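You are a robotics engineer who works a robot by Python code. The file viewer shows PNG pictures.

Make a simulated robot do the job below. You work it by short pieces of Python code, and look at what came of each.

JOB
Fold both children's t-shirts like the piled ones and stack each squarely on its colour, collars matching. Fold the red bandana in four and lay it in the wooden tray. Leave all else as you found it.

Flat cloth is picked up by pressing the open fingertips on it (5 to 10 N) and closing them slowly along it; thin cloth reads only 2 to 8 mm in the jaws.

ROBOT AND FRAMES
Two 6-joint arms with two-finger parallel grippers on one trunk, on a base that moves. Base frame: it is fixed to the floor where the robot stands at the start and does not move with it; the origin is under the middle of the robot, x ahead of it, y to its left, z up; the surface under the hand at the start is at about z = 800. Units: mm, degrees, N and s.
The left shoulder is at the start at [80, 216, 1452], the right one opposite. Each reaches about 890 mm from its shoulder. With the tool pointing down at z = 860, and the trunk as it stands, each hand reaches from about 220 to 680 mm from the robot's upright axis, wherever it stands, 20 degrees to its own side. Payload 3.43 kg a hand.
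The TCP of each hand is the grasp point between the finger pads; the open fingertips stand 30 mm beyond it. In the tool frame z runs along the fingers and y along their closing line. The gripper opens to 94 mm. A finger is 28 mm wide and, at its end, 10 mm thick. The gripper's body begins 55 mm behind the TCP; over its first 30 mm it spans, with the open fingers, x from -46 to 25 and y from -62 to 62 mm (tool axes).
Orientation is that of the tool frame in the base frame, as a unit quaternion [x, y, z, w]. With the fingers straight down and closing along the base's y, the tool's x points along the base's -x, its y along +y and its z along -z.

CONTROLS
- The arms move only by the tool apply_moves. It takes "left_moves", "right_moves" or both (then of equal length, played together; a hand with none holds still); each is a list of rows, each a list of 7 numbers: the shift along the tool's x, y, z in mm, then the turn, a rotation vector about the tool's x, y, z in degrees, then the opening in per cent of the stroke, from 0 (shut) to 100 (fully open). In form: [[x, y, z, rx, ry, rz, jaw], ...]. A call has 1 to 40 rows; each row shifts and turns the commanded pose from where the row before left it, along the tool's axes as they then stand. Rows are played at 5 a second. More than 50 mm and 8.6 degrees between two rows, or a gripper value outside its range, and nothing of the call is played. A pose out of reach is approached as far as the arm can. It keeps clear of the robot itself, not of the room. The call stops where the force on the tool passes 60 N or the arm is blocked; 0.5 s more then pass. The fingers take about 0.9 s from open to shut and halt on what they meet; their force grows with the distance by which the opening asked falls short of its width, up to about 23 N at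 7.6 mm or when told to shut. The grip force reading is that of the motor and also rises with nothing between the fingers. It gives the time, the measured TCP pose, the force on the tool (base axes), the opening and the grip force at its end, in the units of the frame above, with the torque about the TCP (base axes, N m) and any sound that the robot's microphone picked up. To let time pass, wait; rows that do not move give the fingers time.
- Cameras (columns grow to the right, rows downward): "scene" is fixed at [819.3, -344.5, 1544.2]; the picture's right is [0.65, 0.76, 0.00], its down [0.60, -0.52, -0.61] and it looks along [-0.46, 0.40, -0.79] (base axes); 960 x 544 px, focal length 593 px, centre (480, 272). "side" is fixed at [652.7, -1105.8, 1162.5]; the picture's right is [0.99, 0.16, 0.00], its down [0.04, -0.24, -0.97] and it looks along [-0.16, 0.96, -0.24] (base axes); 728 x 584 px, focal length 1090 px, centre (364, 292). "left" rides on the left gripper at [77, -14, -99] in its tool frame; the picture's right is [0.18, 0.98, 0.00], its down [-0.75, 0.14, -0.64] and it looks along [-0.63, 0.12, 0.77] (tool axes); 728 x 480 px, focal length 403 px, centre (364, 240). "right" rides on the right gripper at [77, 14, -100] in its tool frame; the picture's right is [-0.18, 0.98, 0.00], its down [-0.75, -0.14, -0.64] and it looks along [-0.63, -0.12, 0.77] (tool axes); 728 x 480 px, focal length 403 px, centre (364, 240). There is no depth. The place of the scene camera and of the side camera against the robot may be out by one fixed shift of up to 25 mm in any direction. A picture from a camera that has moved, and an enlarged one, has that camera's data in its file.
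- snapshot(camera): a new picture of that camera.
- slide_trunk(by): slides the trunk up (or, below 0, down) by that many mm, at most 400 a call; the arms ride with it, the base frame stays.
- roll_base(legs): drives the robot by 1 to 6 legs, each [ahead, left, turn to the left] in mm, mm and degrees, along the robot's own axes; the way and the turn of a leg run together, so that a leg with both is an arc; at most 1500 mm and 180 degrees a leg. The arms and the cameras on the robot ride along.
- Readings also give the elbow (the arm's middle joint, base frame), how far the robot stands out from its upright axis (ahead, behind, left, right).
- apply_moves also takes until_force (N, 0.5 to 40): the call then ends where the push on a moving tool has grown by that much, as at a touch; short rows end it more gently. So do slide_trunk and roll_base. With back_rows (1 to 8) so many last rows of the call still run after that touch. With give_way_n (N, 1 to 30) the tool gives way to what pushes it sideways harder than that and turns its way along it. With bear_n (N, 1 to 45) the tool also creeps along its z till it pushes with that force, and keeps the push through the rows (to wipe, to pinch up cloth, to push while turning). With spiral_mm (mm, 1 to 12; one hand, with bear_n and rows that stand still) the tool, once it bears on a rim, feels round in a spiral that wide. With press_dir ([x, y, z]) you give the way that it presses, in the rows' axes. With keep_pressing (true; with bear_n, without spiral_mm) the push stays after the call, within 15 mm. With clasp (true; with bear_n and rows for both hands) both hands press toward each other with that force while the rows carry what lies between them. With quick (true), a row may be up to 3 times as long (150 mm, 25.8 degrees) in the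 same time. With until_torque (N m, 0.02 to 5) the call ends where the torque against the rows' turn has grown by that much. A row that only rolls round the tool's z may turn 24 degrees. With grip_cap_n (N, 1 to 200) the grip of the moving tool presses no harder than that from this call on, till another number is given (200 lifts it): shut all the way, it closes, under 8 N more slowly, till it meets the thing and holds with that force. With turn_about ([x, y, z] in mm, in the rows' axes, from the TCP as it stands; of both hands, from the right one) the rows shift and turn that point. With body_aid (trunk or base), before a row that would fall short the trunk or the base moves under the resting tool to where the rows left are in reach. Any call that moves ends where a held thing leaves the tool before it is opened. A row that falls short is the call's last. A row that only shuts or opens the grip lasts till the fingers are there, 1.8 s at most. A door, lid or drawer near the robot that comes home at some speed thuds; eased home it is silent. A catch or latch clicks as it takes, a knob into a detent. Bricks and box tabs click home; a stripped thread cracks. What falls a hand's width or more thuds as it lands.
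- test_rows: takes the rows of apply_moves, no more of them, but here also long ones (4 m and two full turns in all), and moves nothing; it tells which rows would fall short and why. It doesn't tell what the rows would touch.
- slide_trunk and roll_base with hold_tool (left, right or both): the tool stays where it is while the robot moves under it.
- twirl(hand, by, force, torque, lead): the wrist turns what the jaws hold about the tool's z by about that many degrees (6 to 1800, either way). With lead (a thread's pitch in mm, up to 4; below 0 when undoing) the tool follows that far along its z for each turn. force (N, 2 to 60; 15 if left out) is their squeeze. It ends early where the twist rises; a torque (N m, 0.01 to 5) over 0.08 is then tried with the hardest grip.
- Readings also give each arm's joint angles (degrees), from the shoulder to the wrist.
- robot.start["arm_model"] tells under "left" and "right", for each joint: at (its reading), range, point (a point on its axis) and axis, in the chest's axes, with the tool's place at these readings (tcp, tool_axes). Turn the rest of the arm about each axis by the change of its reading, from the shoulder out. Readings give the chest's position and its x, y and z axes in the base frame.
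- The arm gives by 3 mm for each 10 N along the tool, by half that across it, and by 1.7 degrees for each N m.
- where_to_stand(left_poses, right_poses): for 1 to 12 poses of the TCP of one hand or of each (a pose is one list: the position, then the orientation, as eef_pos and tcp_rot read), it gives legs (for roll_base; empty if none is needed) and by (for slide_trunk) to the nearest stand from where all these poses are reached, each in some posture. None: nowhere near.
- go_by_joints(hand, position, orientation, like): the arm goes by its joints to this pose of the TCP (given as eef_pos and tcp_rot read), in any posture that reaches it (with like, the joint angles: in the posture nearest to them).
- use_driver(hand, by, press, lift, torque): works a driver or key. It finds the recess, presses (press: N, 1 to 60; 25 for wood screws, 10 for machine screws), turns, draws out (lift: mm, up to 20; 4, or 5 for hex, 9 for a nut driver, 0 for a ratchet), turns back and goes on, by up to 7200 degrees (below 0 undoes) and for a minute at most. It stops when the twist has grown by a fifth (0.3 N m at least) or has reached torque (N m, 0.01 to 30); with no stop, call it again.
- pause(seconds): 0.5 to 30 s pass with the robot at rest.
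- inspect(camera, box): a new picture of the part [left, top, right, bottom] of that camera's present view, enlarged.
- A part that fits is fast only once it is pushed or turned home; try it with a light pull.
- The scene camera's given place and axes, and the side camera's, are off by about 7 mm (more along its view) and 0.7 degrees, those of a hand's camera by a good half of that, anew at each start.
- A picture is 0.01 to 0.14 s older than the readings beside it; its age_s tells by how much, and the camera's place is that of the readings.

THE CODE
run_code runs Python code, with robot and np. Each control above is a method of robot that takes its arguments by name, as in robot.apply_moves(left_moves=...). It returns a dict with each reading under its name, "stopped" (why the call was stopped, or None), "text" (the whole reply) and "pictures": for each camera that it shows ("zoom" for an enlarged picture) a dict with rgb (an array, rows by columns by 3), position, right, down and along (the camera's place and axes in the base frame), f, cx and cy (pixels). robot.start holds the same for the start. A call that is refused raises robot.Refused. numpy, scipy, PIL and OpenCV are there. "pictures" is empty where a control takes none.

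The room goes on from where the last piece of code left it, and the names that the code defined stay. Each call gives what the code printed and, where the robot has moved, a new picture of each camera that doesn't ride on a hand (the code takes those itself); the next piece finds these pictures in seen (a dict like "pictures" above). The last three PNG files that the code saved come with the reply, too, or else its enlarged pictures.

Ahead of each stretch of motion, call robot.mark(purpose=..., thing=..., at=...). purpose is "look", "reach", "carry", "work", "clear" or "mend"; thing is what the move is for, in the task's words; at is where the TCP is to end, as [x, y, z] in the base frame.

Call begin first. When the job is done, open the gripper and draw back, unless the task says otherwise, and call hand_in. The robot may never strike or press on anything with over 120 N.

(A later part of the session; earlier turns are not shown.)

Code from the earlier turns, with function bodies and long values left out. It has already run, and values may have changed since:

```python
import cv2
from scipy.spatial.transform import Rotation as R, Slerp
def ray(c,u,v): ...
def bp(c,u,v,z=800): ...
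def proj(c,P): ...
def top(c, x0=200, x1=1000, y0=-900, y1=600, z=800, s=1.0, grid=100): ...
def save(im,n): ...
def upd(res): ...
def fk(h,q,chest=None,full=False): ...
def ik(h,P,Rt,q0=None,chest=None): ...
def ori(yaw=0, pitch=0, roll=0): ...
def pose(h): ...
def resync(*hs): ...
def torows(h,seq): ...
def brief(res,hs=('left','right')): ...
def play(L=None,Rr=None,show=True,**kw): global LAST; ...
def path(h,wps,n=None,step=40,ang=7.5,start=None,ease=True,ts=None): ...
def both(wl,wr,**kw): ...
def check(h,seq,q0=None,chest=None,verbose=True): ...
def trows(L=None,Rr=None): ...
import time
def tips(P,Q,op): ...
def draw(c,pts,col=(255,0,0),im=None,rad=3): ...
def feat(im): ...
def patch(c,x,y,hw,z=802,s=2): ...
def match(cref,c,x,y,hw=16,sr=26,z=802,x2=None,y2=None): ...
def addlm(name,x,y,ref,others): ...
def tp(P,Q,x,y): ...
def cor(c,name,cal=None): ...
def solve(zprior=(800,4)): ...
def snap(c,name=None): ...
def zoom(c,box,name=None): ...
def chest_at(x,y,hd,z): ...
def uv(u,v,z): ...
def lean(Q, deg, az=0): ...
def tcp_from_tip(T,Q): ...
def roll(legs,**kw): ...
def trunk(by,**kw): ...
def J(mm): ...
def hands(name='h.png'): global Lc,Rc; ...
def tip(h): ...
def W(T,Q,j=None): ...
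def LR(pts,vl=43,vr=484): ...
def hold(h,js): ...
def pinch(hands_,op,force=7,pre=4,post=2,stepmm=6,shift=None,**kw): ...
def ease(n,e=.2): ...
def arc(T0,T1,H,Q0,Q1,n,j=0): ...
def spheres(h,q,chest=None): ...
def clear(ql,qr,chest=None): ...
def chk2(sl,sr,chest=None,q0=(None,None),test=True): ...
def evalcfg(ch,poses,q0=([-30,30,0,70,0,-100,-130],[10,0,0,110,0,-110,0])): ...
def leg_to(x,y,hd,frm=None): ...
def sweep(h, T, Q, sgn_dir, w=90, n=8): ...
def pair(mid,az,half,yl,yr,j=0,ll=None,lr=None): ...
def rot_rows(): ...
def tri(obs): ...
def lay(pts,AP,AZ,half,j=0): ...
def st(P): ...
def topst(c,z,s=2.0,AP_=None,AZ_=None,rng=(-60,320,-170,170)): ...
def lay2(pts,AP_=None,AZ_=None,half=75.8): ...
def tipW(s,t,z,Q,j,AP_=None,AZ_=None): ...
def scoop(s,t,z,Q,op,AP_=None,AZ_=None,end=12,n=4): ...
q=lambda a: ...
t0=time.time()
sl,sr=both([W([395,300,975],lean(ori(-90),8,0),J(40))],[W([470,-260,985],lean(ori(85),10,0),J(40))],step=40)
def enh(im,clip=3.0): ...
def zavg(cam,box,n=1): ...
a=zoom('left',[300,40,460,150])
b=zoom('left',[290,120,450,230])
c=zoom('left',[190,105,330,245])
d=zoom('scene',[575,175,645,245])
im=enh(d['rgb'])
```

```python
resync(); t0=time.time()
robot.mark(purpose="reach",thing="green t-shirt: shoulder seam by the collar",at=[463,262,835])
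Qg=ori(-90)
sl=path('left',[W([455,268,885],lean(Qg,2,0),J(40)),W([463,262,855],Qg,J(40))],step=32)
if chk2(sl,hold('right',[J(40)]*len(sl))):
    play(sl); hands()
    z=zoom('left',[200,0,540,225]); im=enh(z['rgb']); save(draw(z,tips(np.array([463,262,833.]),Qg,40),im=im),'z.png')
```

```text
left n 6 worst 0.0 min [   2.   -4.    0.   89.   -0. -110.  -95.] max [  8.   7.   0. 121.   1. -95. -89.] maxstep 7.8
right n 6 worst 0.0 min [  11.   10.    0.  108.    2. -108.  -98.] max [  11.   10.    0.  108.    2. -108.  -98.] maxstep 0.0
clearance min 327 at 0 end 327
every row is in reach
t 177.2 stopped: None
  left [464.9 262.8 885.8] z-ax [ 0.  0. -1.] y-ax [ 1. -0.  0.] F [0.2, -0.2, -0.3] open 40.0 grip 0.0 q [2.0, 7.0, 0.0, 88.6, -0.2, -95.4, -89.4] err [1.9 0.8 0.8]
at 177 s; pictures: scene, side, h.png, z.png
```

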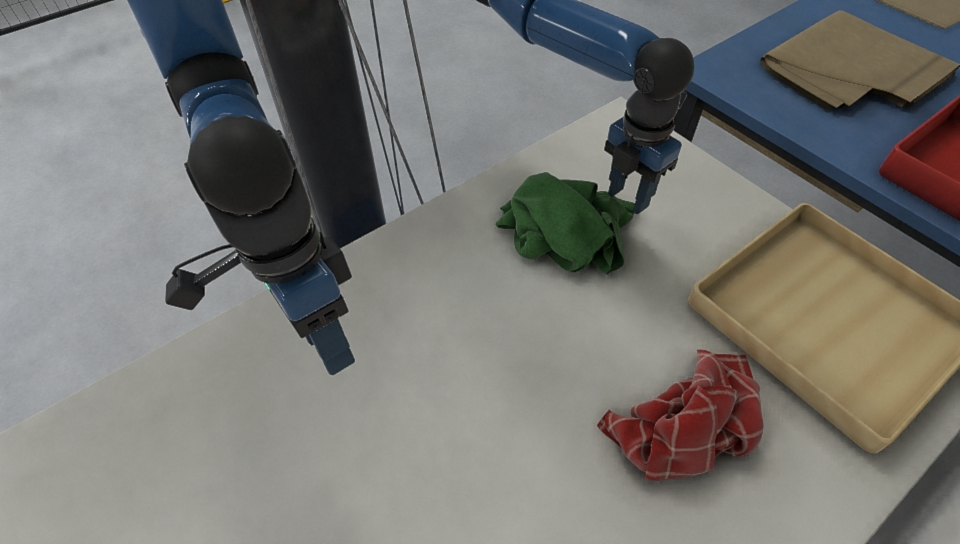

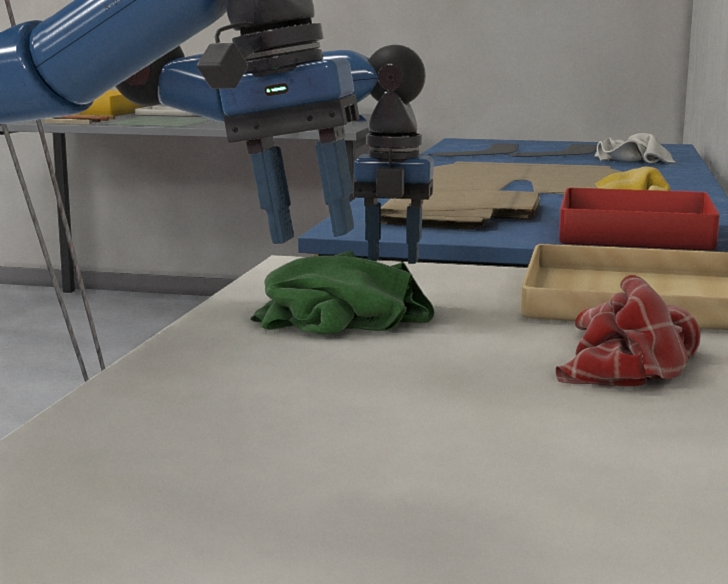

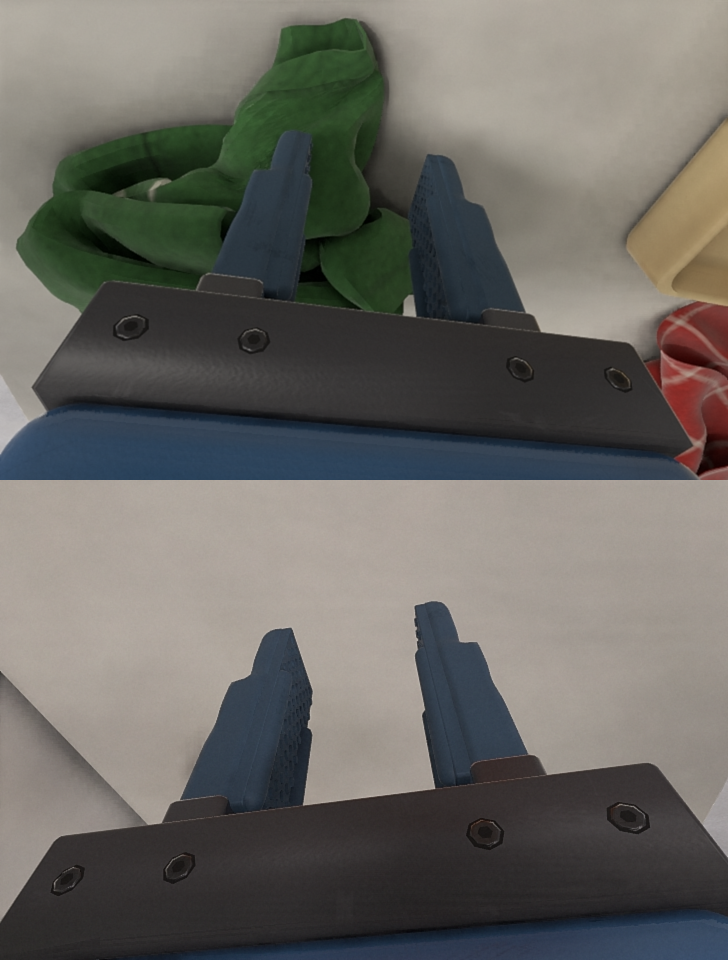

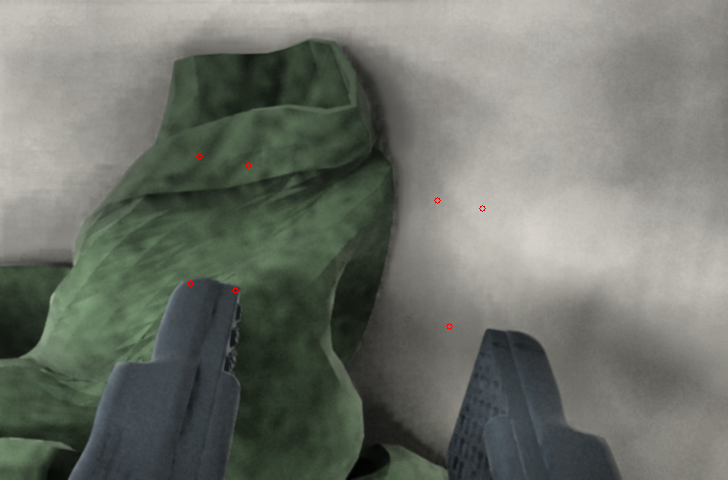

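```python
resync(); t0=time.time()
play(path('left',[W([462,257,812],Qg,J(40))],step=16),show=False)
res=pinch(('left',),40,force=6,pre=3)
hands(); print(time.time()-t0)
```

```text
t 190.9 stopped: None
  left [461.  256.9 838.9] z-ax [-0.  0. -1.] y-ax [ 1.  0. -0.] F [0.3, -0.5, 6.0] open 7.0 grip 4.5 q [1.2, 7.4, 0.0, 79.6, -0.2, -87.2, -88.5] err [-1.  -0.1 -3.1]
93.08561515808105
at 191 s; pictures: scene, side, h.png
```

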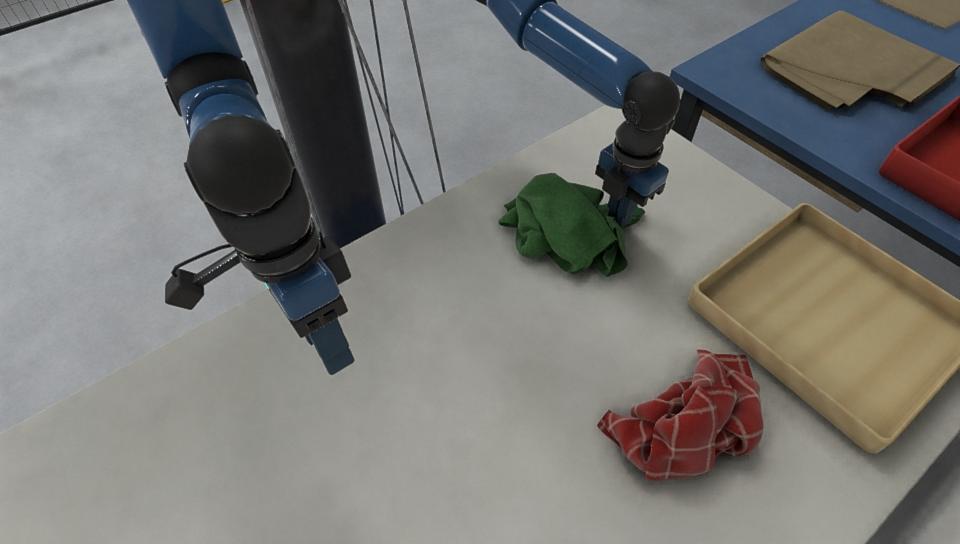

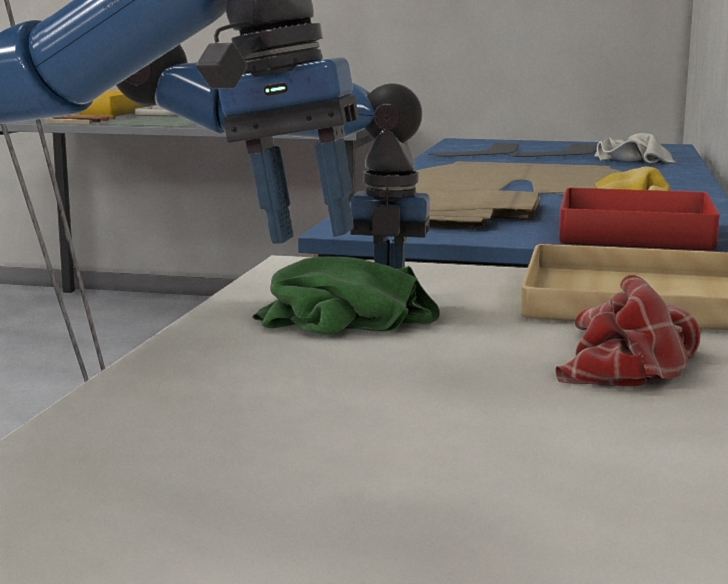

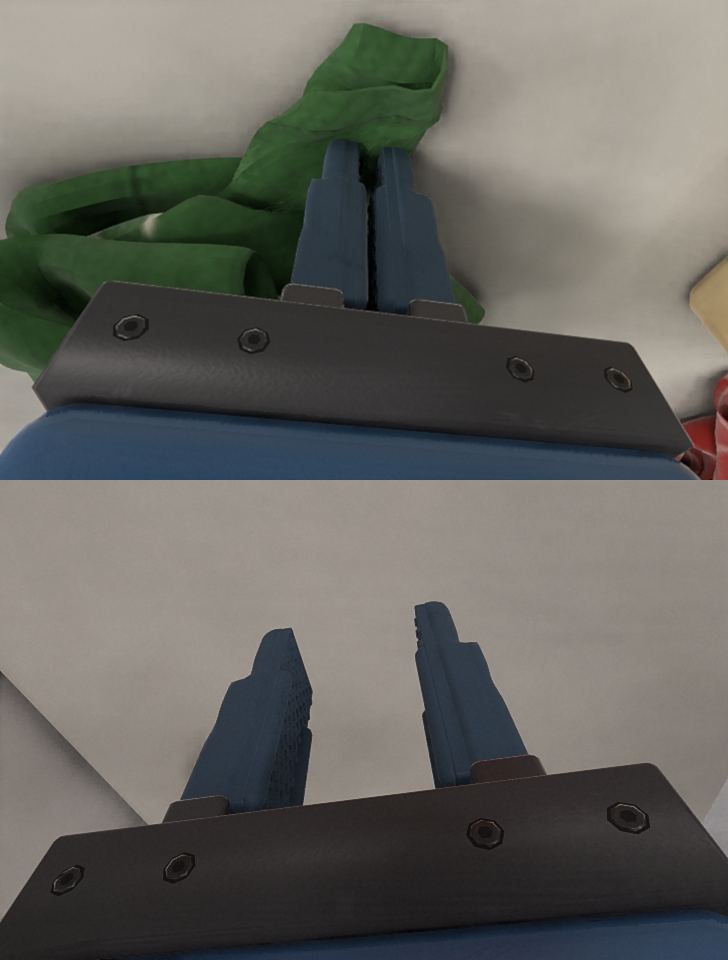

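```python
t0=time.time()
robot.mark(purpose="work",thing="green t-shirt: lift by the shoulder to let it fall open",at=[480,130,1330])
wl=[W([450,240,900],lean(Qg,3,0),0),W([450,190,1080],lean(Qg,28,-5),0),W([480,140,1220],lean(Qg,48,-10),0),W([500,120,1310],lean(Qg,60,-12),0)]
wr=[W([410,-290,1030],ori(75,25),J(70)),W([380,-270,1100],ori(62,58),J(94))]
sl,sr=both(wl,wr,step=34)
if chk2(sl,sr):
    play(sl,sr); hands(); print(time.time()-t0)
```

```text
left n 16 worst 5.8 min [ -21.   -1.    0.   82.  -11. -109.  -88.] max [  1.  21.   0. 147.  -0. -88. -75.] maxstep 8.0
right n 16 worst 39.4 min [  12.    3.    0.  108.    4. -115.  -98.] max [  46.   11.    0.  115.   68. -109.  -74.] maxstep 4.9
clearance min 314 at 15 end 314
left hand would fall short: row 14, 15 (row 14: joint 3 at its end (1 is at the shoulder); short by 24.0 mm and 3.0 degrees; the last pose is in reach with the trunk moved by 50.0 mm; with body_aid the robot looks for a place from which the rows are in reach)
right hand would fall short: row 4, 5, 6, 7, 9, 12 (row 4: joint 5 at its end (1 is at the shoulder); short by 13.0 mm and 4.0 degrees; no clear posture reaches the last pose from here; it does with the base -100.0 mm ahead and 0.0 to the left; it does with the tool turned by [-4.0, -7.0, -13.0] degrees about the base axes; with body_aid the robot looks for a place from which the rows are in reach)
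at 191 s; pictures: scene, side
```

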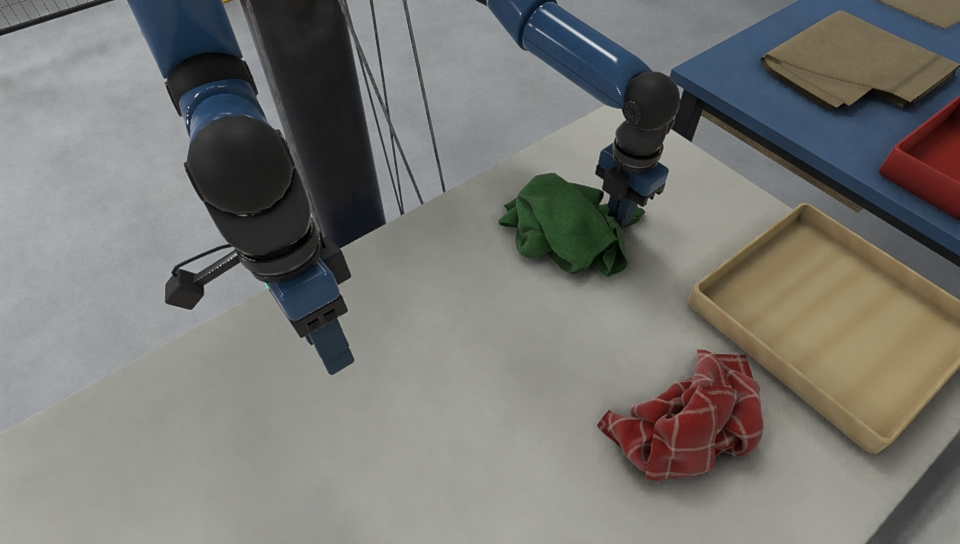

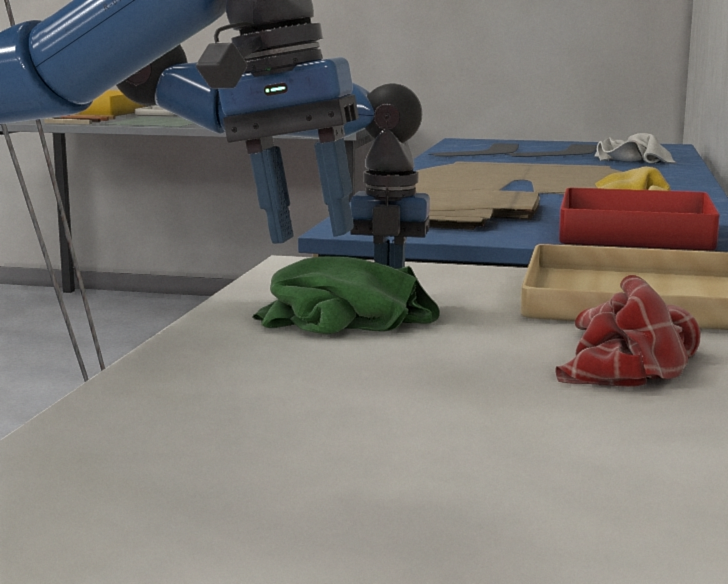

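```python
t0=time.time()
wl=[W([455,240,900],lean(Qg,3,0),0),W([470,190,1080],lean(Qg,26,-5),0),W([515,140,1220],lean(Qg,44,-10),0),W([550,120,1300],lean(Qg,53,-12),0)]
wr=[W([430,-230,1000],ori(58,24),J(30)),W([390,-200,1070],ori(34,58),0)]
sl,sr=both(wl,wr,step=34)
sr=[(p,q,j if j>J(13) else 0) for p,q,j in sr]
if chk2(sl,sr):
    play(sl,sr); hands(); print(time.time()-t0)
```

```text
left n 16 worst 0.0 min [ -17.    2.    0.   82.   -7. -112.  -88.] max [  1.  27.   0. 138.  -0. -88. -76.] maxstep 7.7
right n 16 worst 0.0 min [  11.  -17.    0.  108.    3. -113.  -96.] max [ 36.  10.   0. 132.  54. -90. -60.] maxstep 4.2
clearance min 295 at 12 end 297
right hand would fall short: row 16 (row 16: the arm would meet the robot's body; short by 4.0 mm and 2.0 degrees; the last pose is in reach with the trunk moved by -50.0 mm; with body_aid the robot looks for a place from which the rows are in reach)
at 191 s; pictures: scene, side
```

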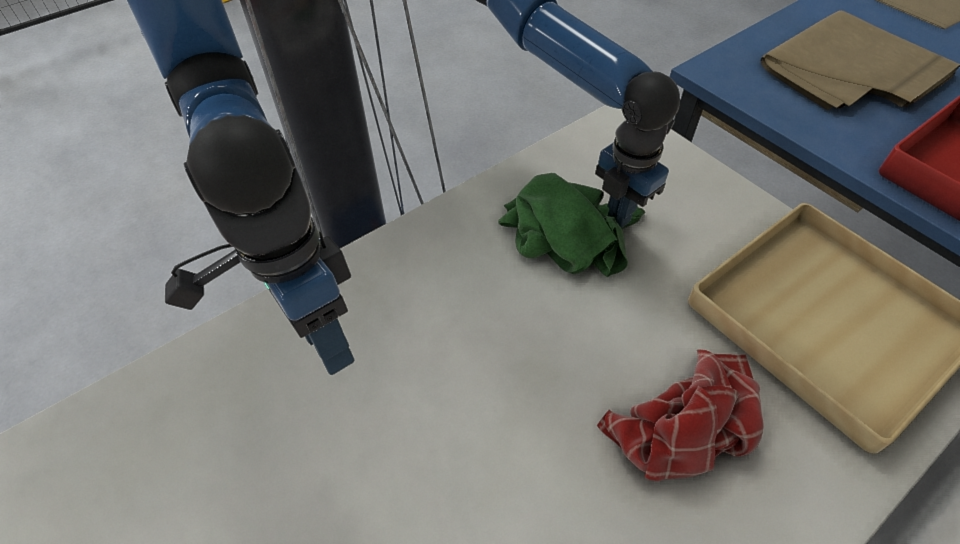

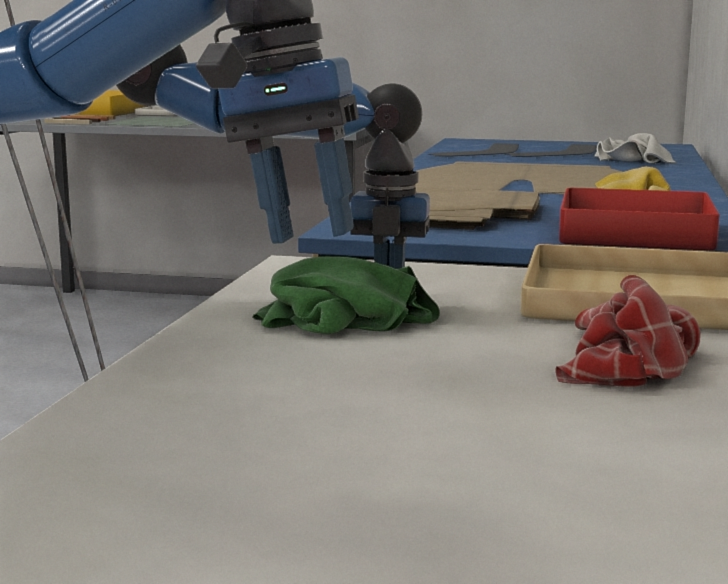

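```python
t0=time.time()
wr=[W([440,-230,1000],ori(58,24),J(30)),W([415,-185,1075],ori(34,58),0)]
sl,sr=both(wl,wr,step=34)
sr=[(p,q,j if j>J(13) else 0) for p,q,j in sr]
if chk2(sl,sr):
    play(sl,sr); hands(); print(time.time()-t0)
```

```text
left n 16 worst 0.0 min [ -17.    2.    0.   82.   -7. -112.  -88.] max [  1.  27.   0. 138.  -0. -88. -76.] maxstep 7.7
right n 16 worst 0.0 min [  11.  -15.    0.  108.    3. -112.  -96.] max [ 30.  10.   0. 131.  51. -86. -56.] maxstep 4.3
clearance min 298 at 12 end 303
every row is in reach
t 194.6 stopped: None
  left [ 527.1  126.4 1319.5] z-ax [ 0.78 -0.17 -0.6 ] y-ax [0.62 0.08 0.78] F [0.4, -0.5, -0.7] open 3.5 grip 23.0 q [-16.5, 27.4, 0.0, 136.9, -6.0, -111.4, -75.7] err [0.5 1.4 1.4]
  right [ 394.  -199.  1091.3] z-ax [ 0.7   0.47 -0.53] y-ax [-0.56  0.83  0.  ] F [-0.8, -0.1, -0.7] open 0.0 grip 17.3 q [29.9, -14.7, 0.0, 131.2, 51.0, -86.2, -55.3] err [0.1 0.2 0.4]
24.830116748809814
at 195 s; pictures: scene, side, h.png
```

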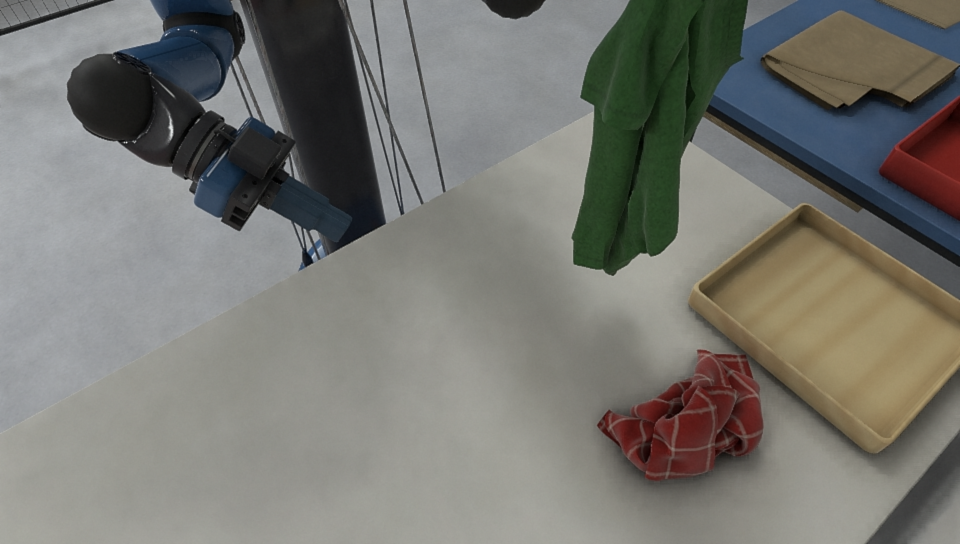

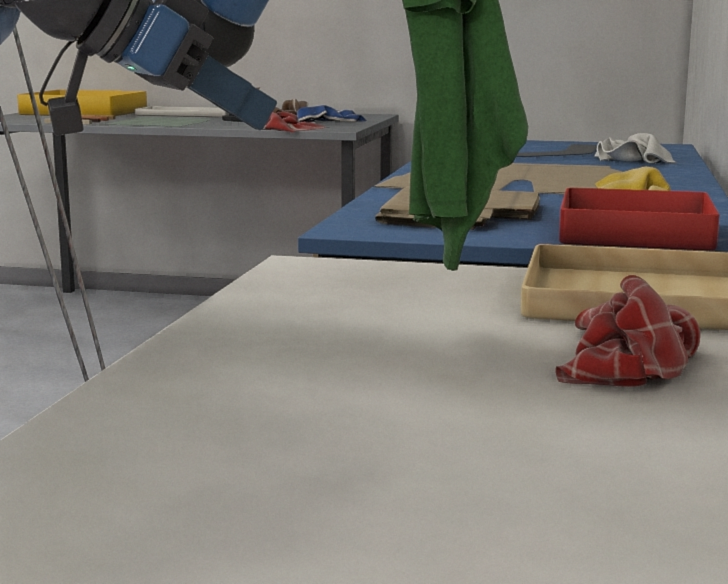

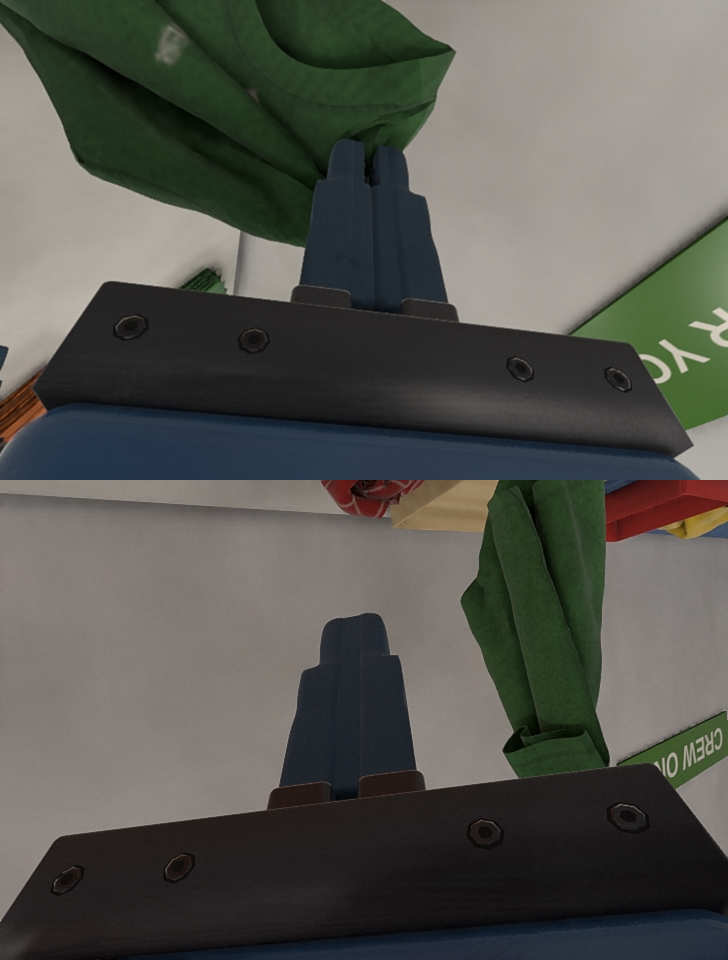

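```python
a=zoom('scene',[480,0,860,290]); b=zoom('side',[330,0,620,290]); c=zoom('left',[0,0,480,260])
save(enh(a['rgb'],2),'z0.png');save(enh(b['rgb'],2),'z1.png');save(enh(c['rgb'],2),'z2.png')
Sx,Dx=snap('scene'),snap('side')
print('bottom',tri([(Sx,(612,274)),(Dx,(452,269))]),'right bump',tri([(Sx,(742,58)),(Dx,(527,135))]),tri([(Sx,(675,235)),(Dx,(527,135))]),tri([(Dx,(527,135)),(Rc,(461,120))]),'sleeve',tri([(Sx,(582,97)),(Dx,(404,3))]))
```

```text
bottom (array([553.1, 116.1, 879.5]), array([1.6, 1.6])) right bump (array([ 573. ,  346.5, 1054.1]), array([68.3, 68.3])) (array([ 628.9,   96.7, 1037. ]), array([2., 2.])) (array([ 630.9,   65.7, 1033.5]), array([5.8, 5.8])) sleeve (array([ 502. ,   54.3, 1172.1]), array([2.4, 2.4]))
at 199 s; pictures: z0.png, z1.png, z2.png
```

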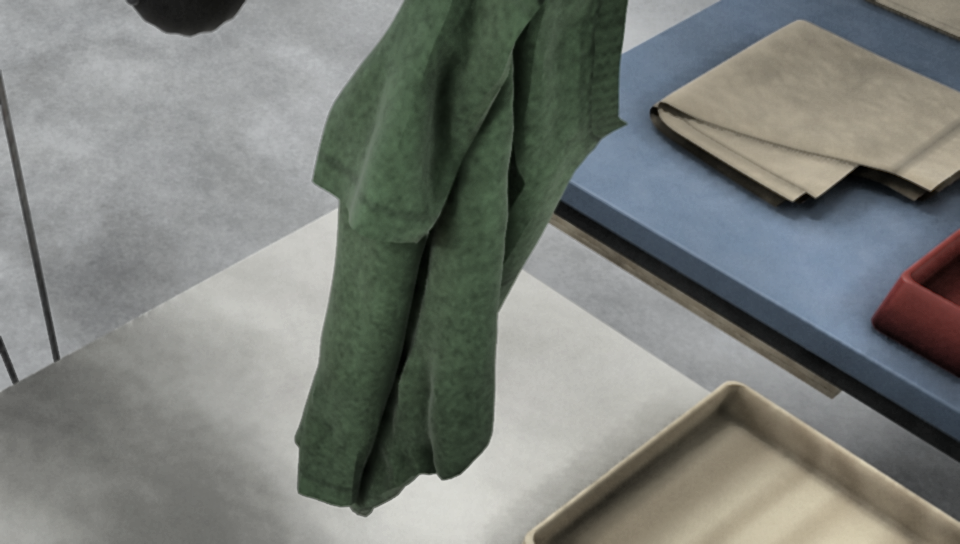

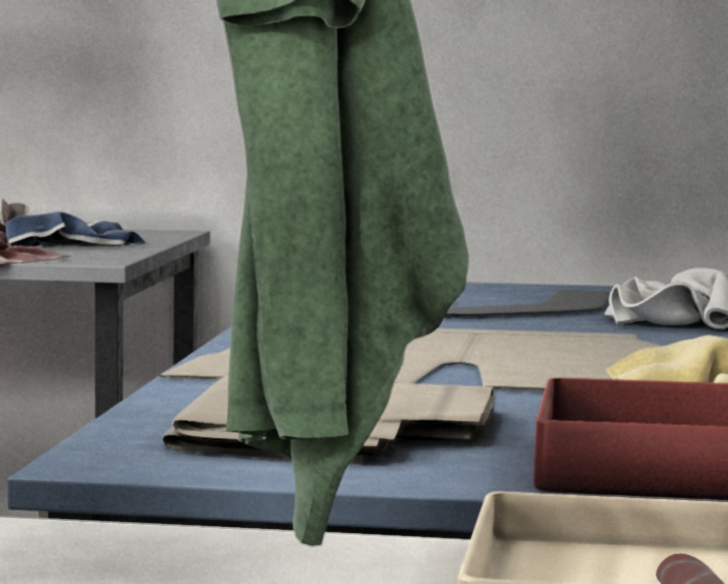

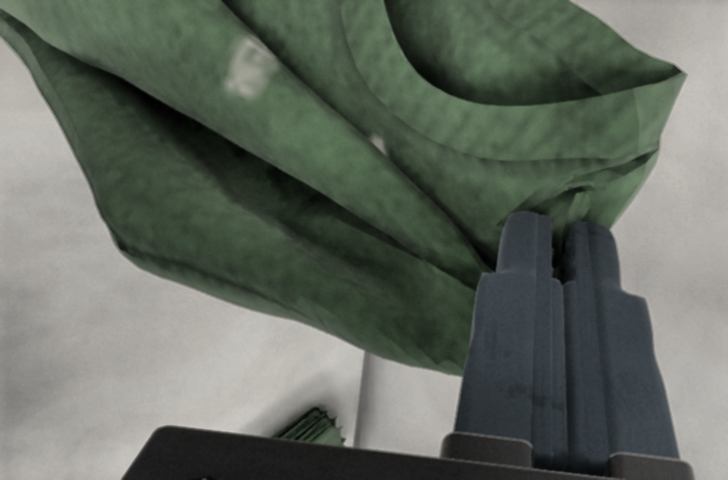

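```python
resync(); t0=time.time()
robot.mark(purpose="work",thing="green t-shirt: turn the free shoulder toward the right hand",at=[500,85,1250])
T0=tip('left'); Q0=pose('left')[1]; sl=[]
for u in ease(28,.12):
    u=min(u,1)
    Q=lean(Q0,-8*u,-12)*R.from_euler('z',-185*u,degrees=True)
    T=T0+np.array([-25,-40,0])*u+np.array([0,0,-68])*u**2.5
    sl.append(W(T,Q,0))
if chk2(sl,hold('right',[0]*len(sl))):
    play(sl); upd(robot.pause(seconds=1.0)); hands(); print(time.time()-t0)
```

```text
left n 28 worst 0.0 min [ -24.   21.    0.  134.  -11. -115.  -75.] max [ -17.   28.    0.  137.   -6. -110.  114.] maxstep 7.8
right n 28 worst 0.0 min [ 30. -15.   0. 131.  51. -86. -55.] max [ 30. -15.   0. 131.  51. -86. -55.] maxstep 0.0
clearance min 277 at 27 end 277
every row is in reach
t 204.8 stopped: None
  left [ 504.1   85.4 1254.3] z-ax [ 0.69 -0.15 -0.71] y-ax [-0.72 -0.15 -0.67] F [0.7, -1.2, -0.5] open 2.9 grip 23.1 q [-24.0, 21.2, 0.0, 133.6, -10.8, -110.4, 113.8] err [-0.7 -0.4 -0.4]
35.421319246292114
at 206 s; pictures: scene, side, h.png
```

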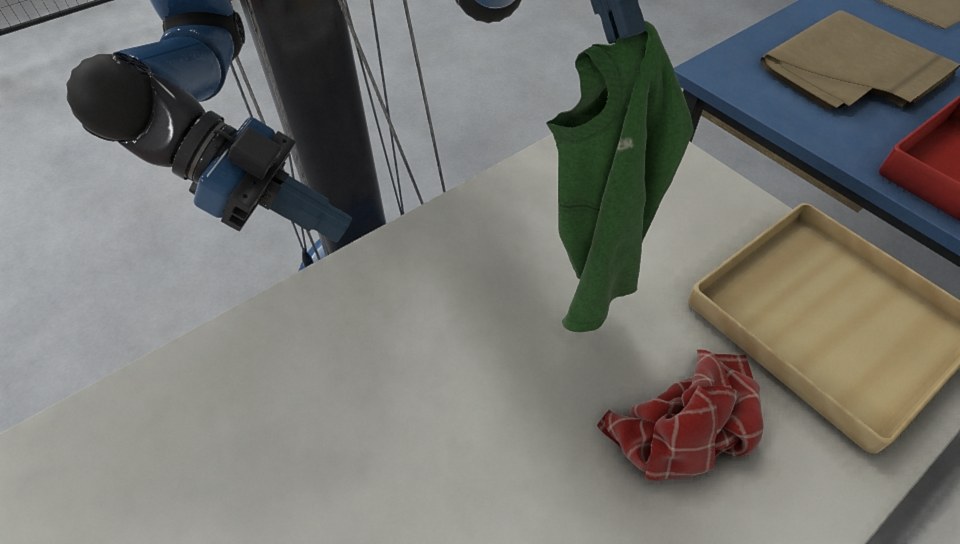

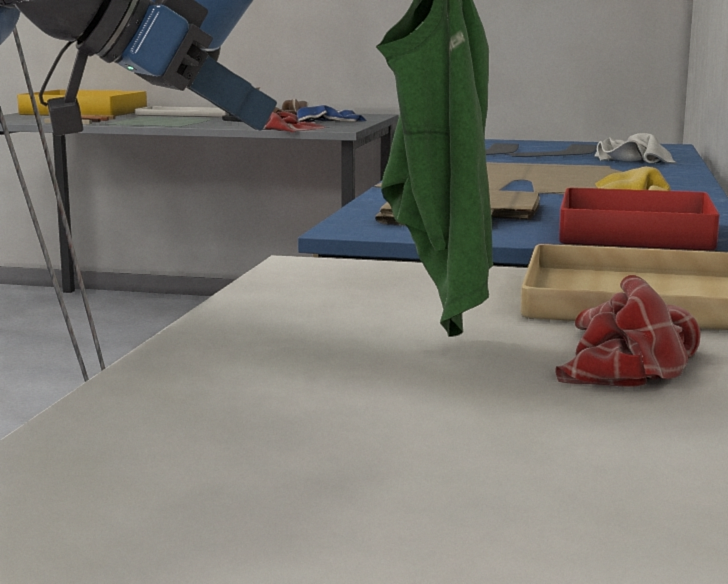

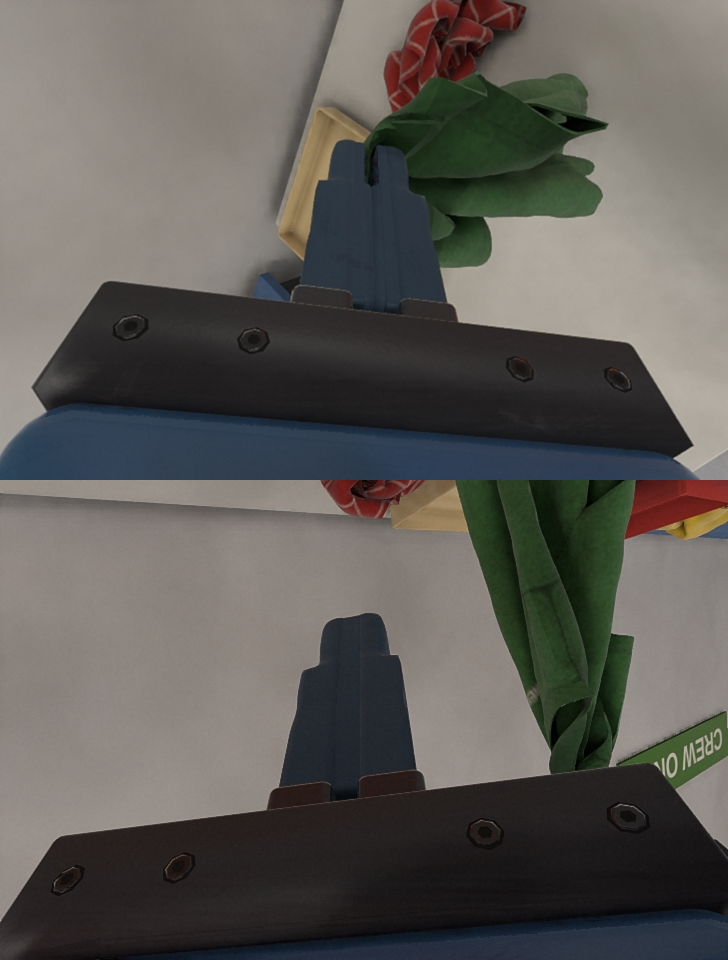

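```python
a=zoom('scene',[450,20,790,340]); b=zoom('side',[310,0,560,250]); c=zoom('right',[470,20,660,290])
save(enh(a['rgb'],2),'z0.png');save(enh(b['rgb'],2),'z1.png');save(enh(c['rgb'],2),'z2.png')
Sx,Dx=snap('scene'),snap('side')
print('neck',tri([(Sx,(547,123)),(Dx,(377,47)),(Lc,(607,125))]),'shoulder tip',tri([(Sx,(560,206)),(Dx,(403,132))]),tri([(Sx,(560,206)),(Dx,(403,132)),(Rc,(553,106))]),'seam in',tri([(Sx,(598,209)),(Dx,(446,133))]))
print(Rc['position'])
```

```text
neck (array([ 475.4,   37.1, 1130. ]), array([1.7, 1. , 1.2])) shoulder tip (array([ 508.2,   33.2, 1040.3]), array([5.4, 5.4])) (array([ 504.9,   39.4, 1039.7]), array([8.7, 3.4, 5.6])) seam in (array([ 546.1,   60.7, 1040.1]), array([0., 0.]))
[ 286.28657812 -251.42366244 1080.31365783]
at 207 s; pictures: z0.png, z1.png, z2.png
```

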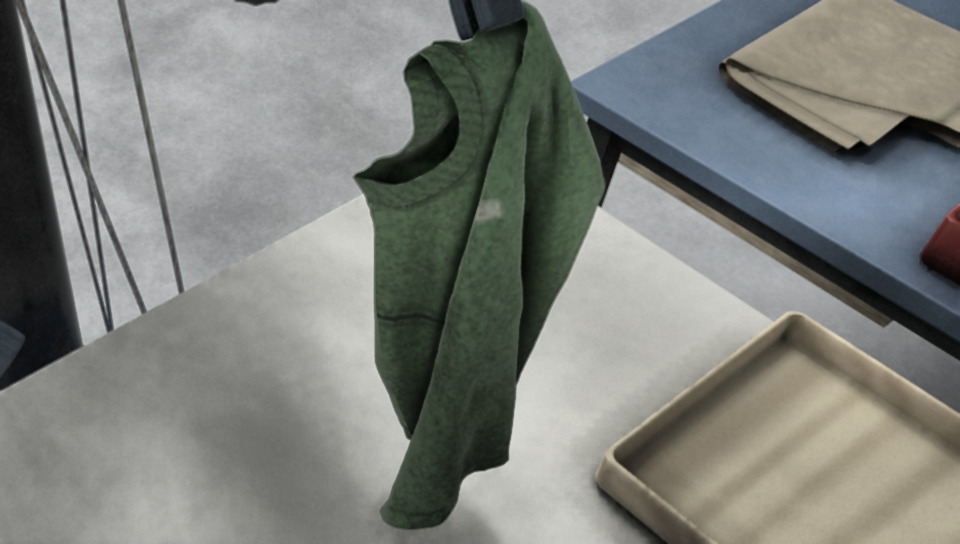

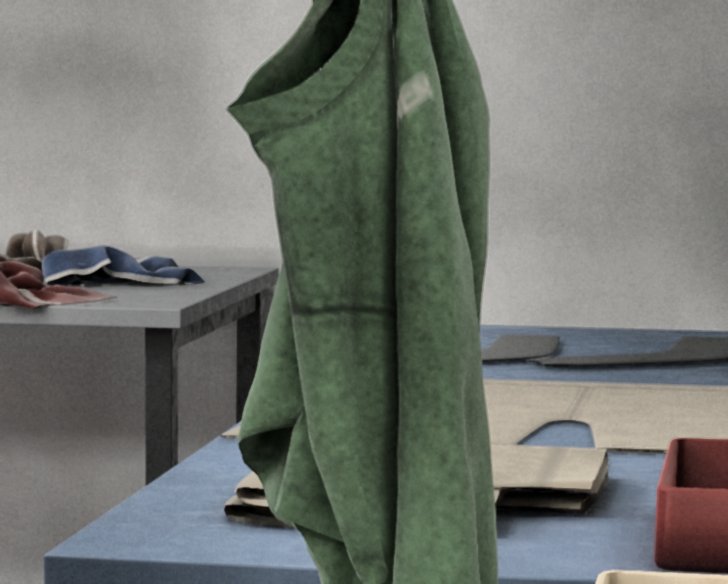

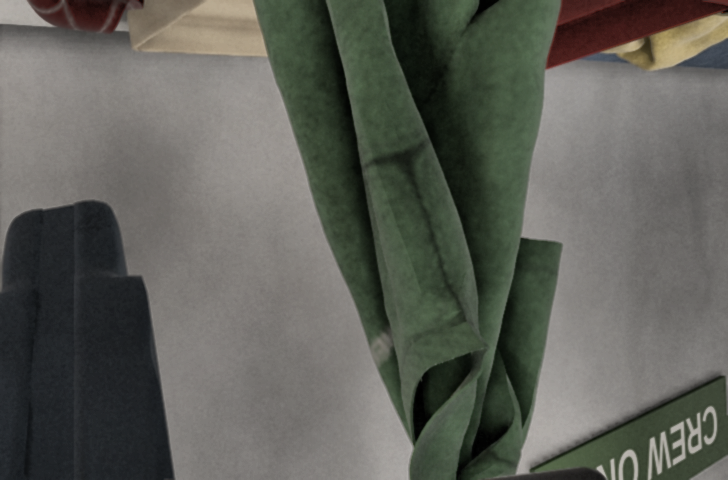

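```python
resync(); t0=time.time()
X,e=tri([(c,(412,157)),(b,(295,310)),(a,(376,316))]); print('junction',X,e)
Qs=ori(30,76); zax=Qs.apply([0,0,1])
E=X+np.array([-3,-1,10]); G=E+zax*22
robot.mark(purpose="reach",thing="green t-shirt: free shoulder",at=[float(x) for x in tcp_from_tip(G,Qs)])
sr=path('right',[W([415,-70,1075],ori(32,70),J(40)),W(E-zax*45,Qs,J(46))],step=32)
sr=[(p,q,max(j,J(14))) for p,q,j in sr]
if chk2(hold('left',[0]*len(sr)),sr):
    play(None,sr); hands(); print(time.time()-t0)
    z=zoom('right',[180,0,560,260]); save(draw(z,np.vstack([tips(tcp_from_tip(G,Qs),Qs,46),[X]]),im=enh(z['rgb'],2)),'z.png')
```

```text
junction [ 506.2   37.5 1040.5] [6.1 1.5 7.3]
left n 8 worst 0.0 min [ -24.   21.    0.  134.  -11. -110.  114.] max [ -24.   21.    0.  134.  -11. -110.  114.] maxstep 0.0
right n 8 worst 0.0 min [-19. -27.   0. 120.  30. -84. -55.] max [ 28. -16.   0. 133.  51. -28. -30.] maxstep 11.0
clearance min 161 at 7 end 161
every row is in reach
t 209.2 stopped: None
  right [4.4000e+02 8.0000e-01 1.0693e+03] z-ax [ 0.84  0.49 -0.24] y-ax [-0.5   0.87  0.  ] F [-1.0, -0.5, -0.2] open 45.4 grip 0.1 q [-19.0, -19.4, 0.0, 119.8, 29.5, -27.7, -29.8] err [-0.2  0.7  0.7]
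9.265661001205444
at 210 s; pictures: scene, side, h.png, z.png
```

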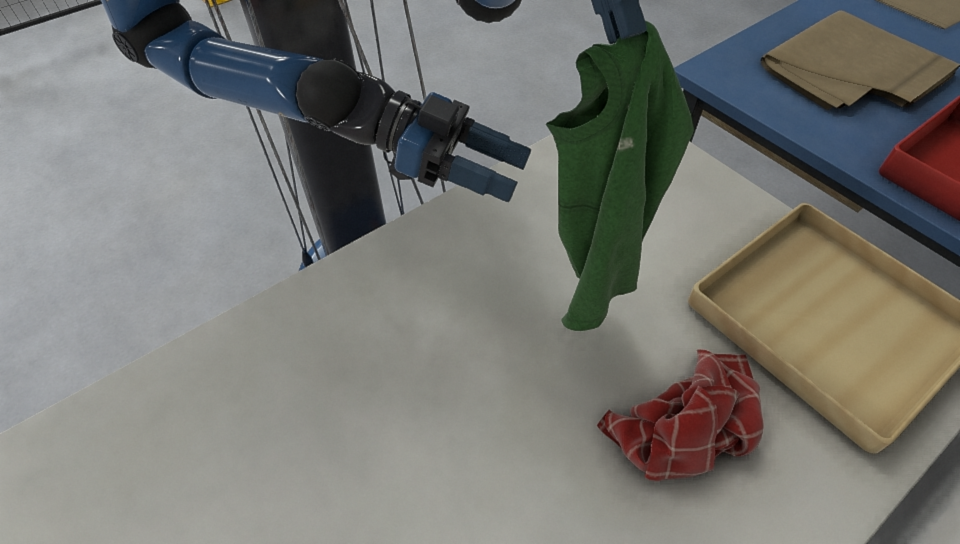

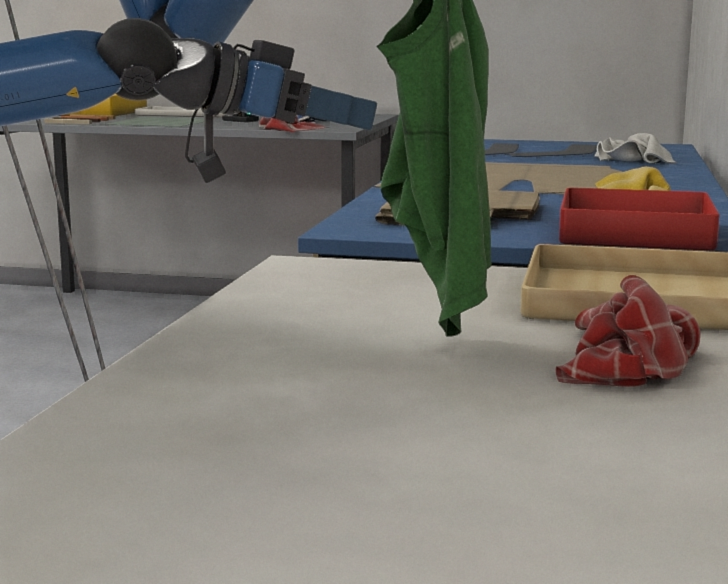

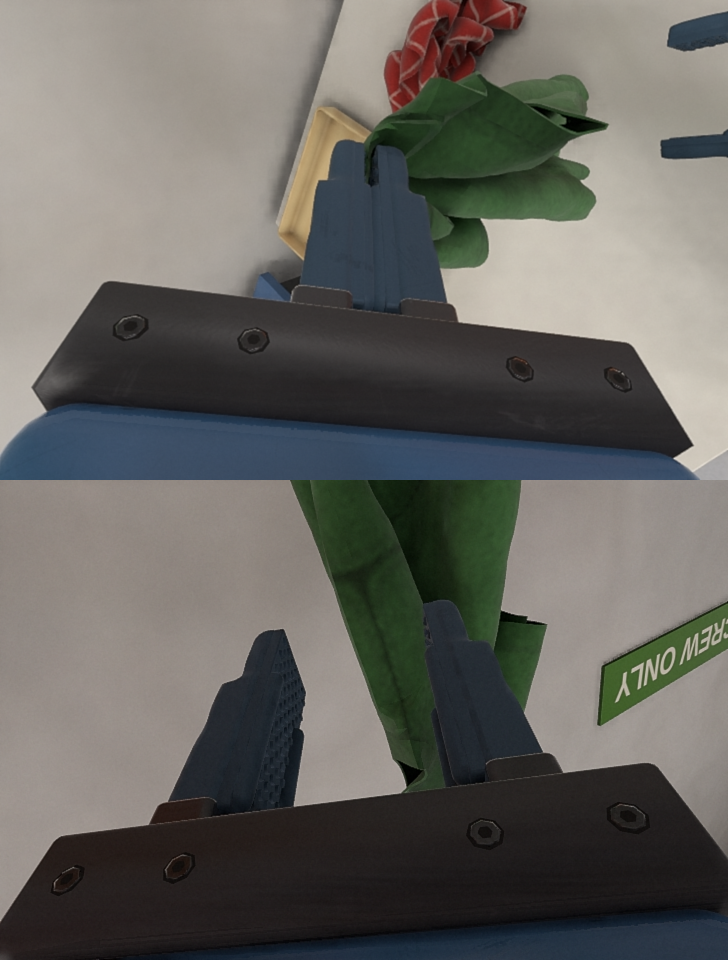

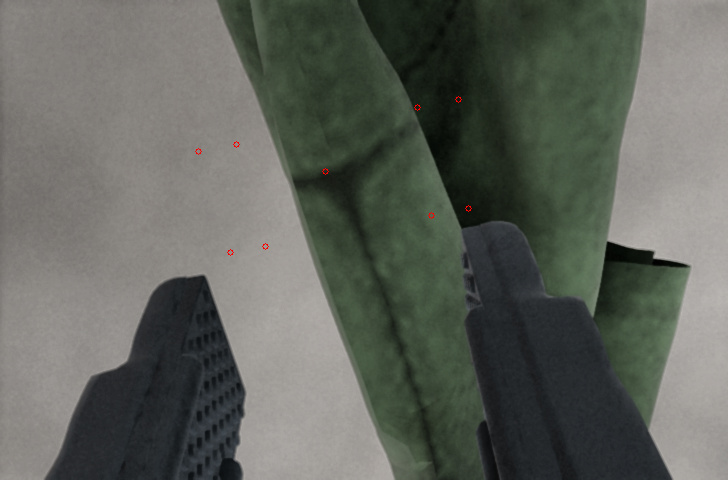

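```python
resync(); t0=time.time()
X2,e=tri([(z,(346,186)),(c,(412,157)),(b,(291,310))]); print(X2,e)
G=X2+np.array([-3,-1,11])+zax*24+Qs.apply([0,1,0])*2; print(G)
sr=path('right',[W(G-zax*35,Qs,J(54)),W(G,Qs,J(54))],step=16)
sr+=[(sr[-1][0],Qs,J(j)) for j in(38,22,0,0,0)]
if chk2(hold('left',[0]*len(sr)),sr):
    play(None,sr); hands(); print(time.time()-t0)
```

```text
[ 503.1   40.7 1043.4] [1.2 0.9 2. ]
[ 519.26721796   53.07559952 1048.59387451]
left n 10 worst 0.0 min [ -24.   21.    0.  134.  -11. -110.  114.] max [ -24.   21.    0.  134.  -11. -110.  114.] maxstep 0.0
right n 10 worst 0.0 min [-23. -18.   0. 109.  22. -27. -28.] max [-20.  -9.   0. 119.  28. -26. -23.] maxstep 3.2
clearance min 141 at 4 end 141
every row is in reach
t 218.1 stopped: None
  right [ 493.9   37.7 1055.7] z-ax [ 0.84  0.48 -0.24] y-ax [-0.5   0.87 -0.  ] F [-0.9, 0.1, -0.1] open 5.8 grip 24.2 q [-22.9, -9.5, 0.0, 109.1, 22.6, -25.5, -23.2] err [-0.2 -0.8 -0.2]
90.52410006523132
at 218 s; pictures: scene, side, h.png
```

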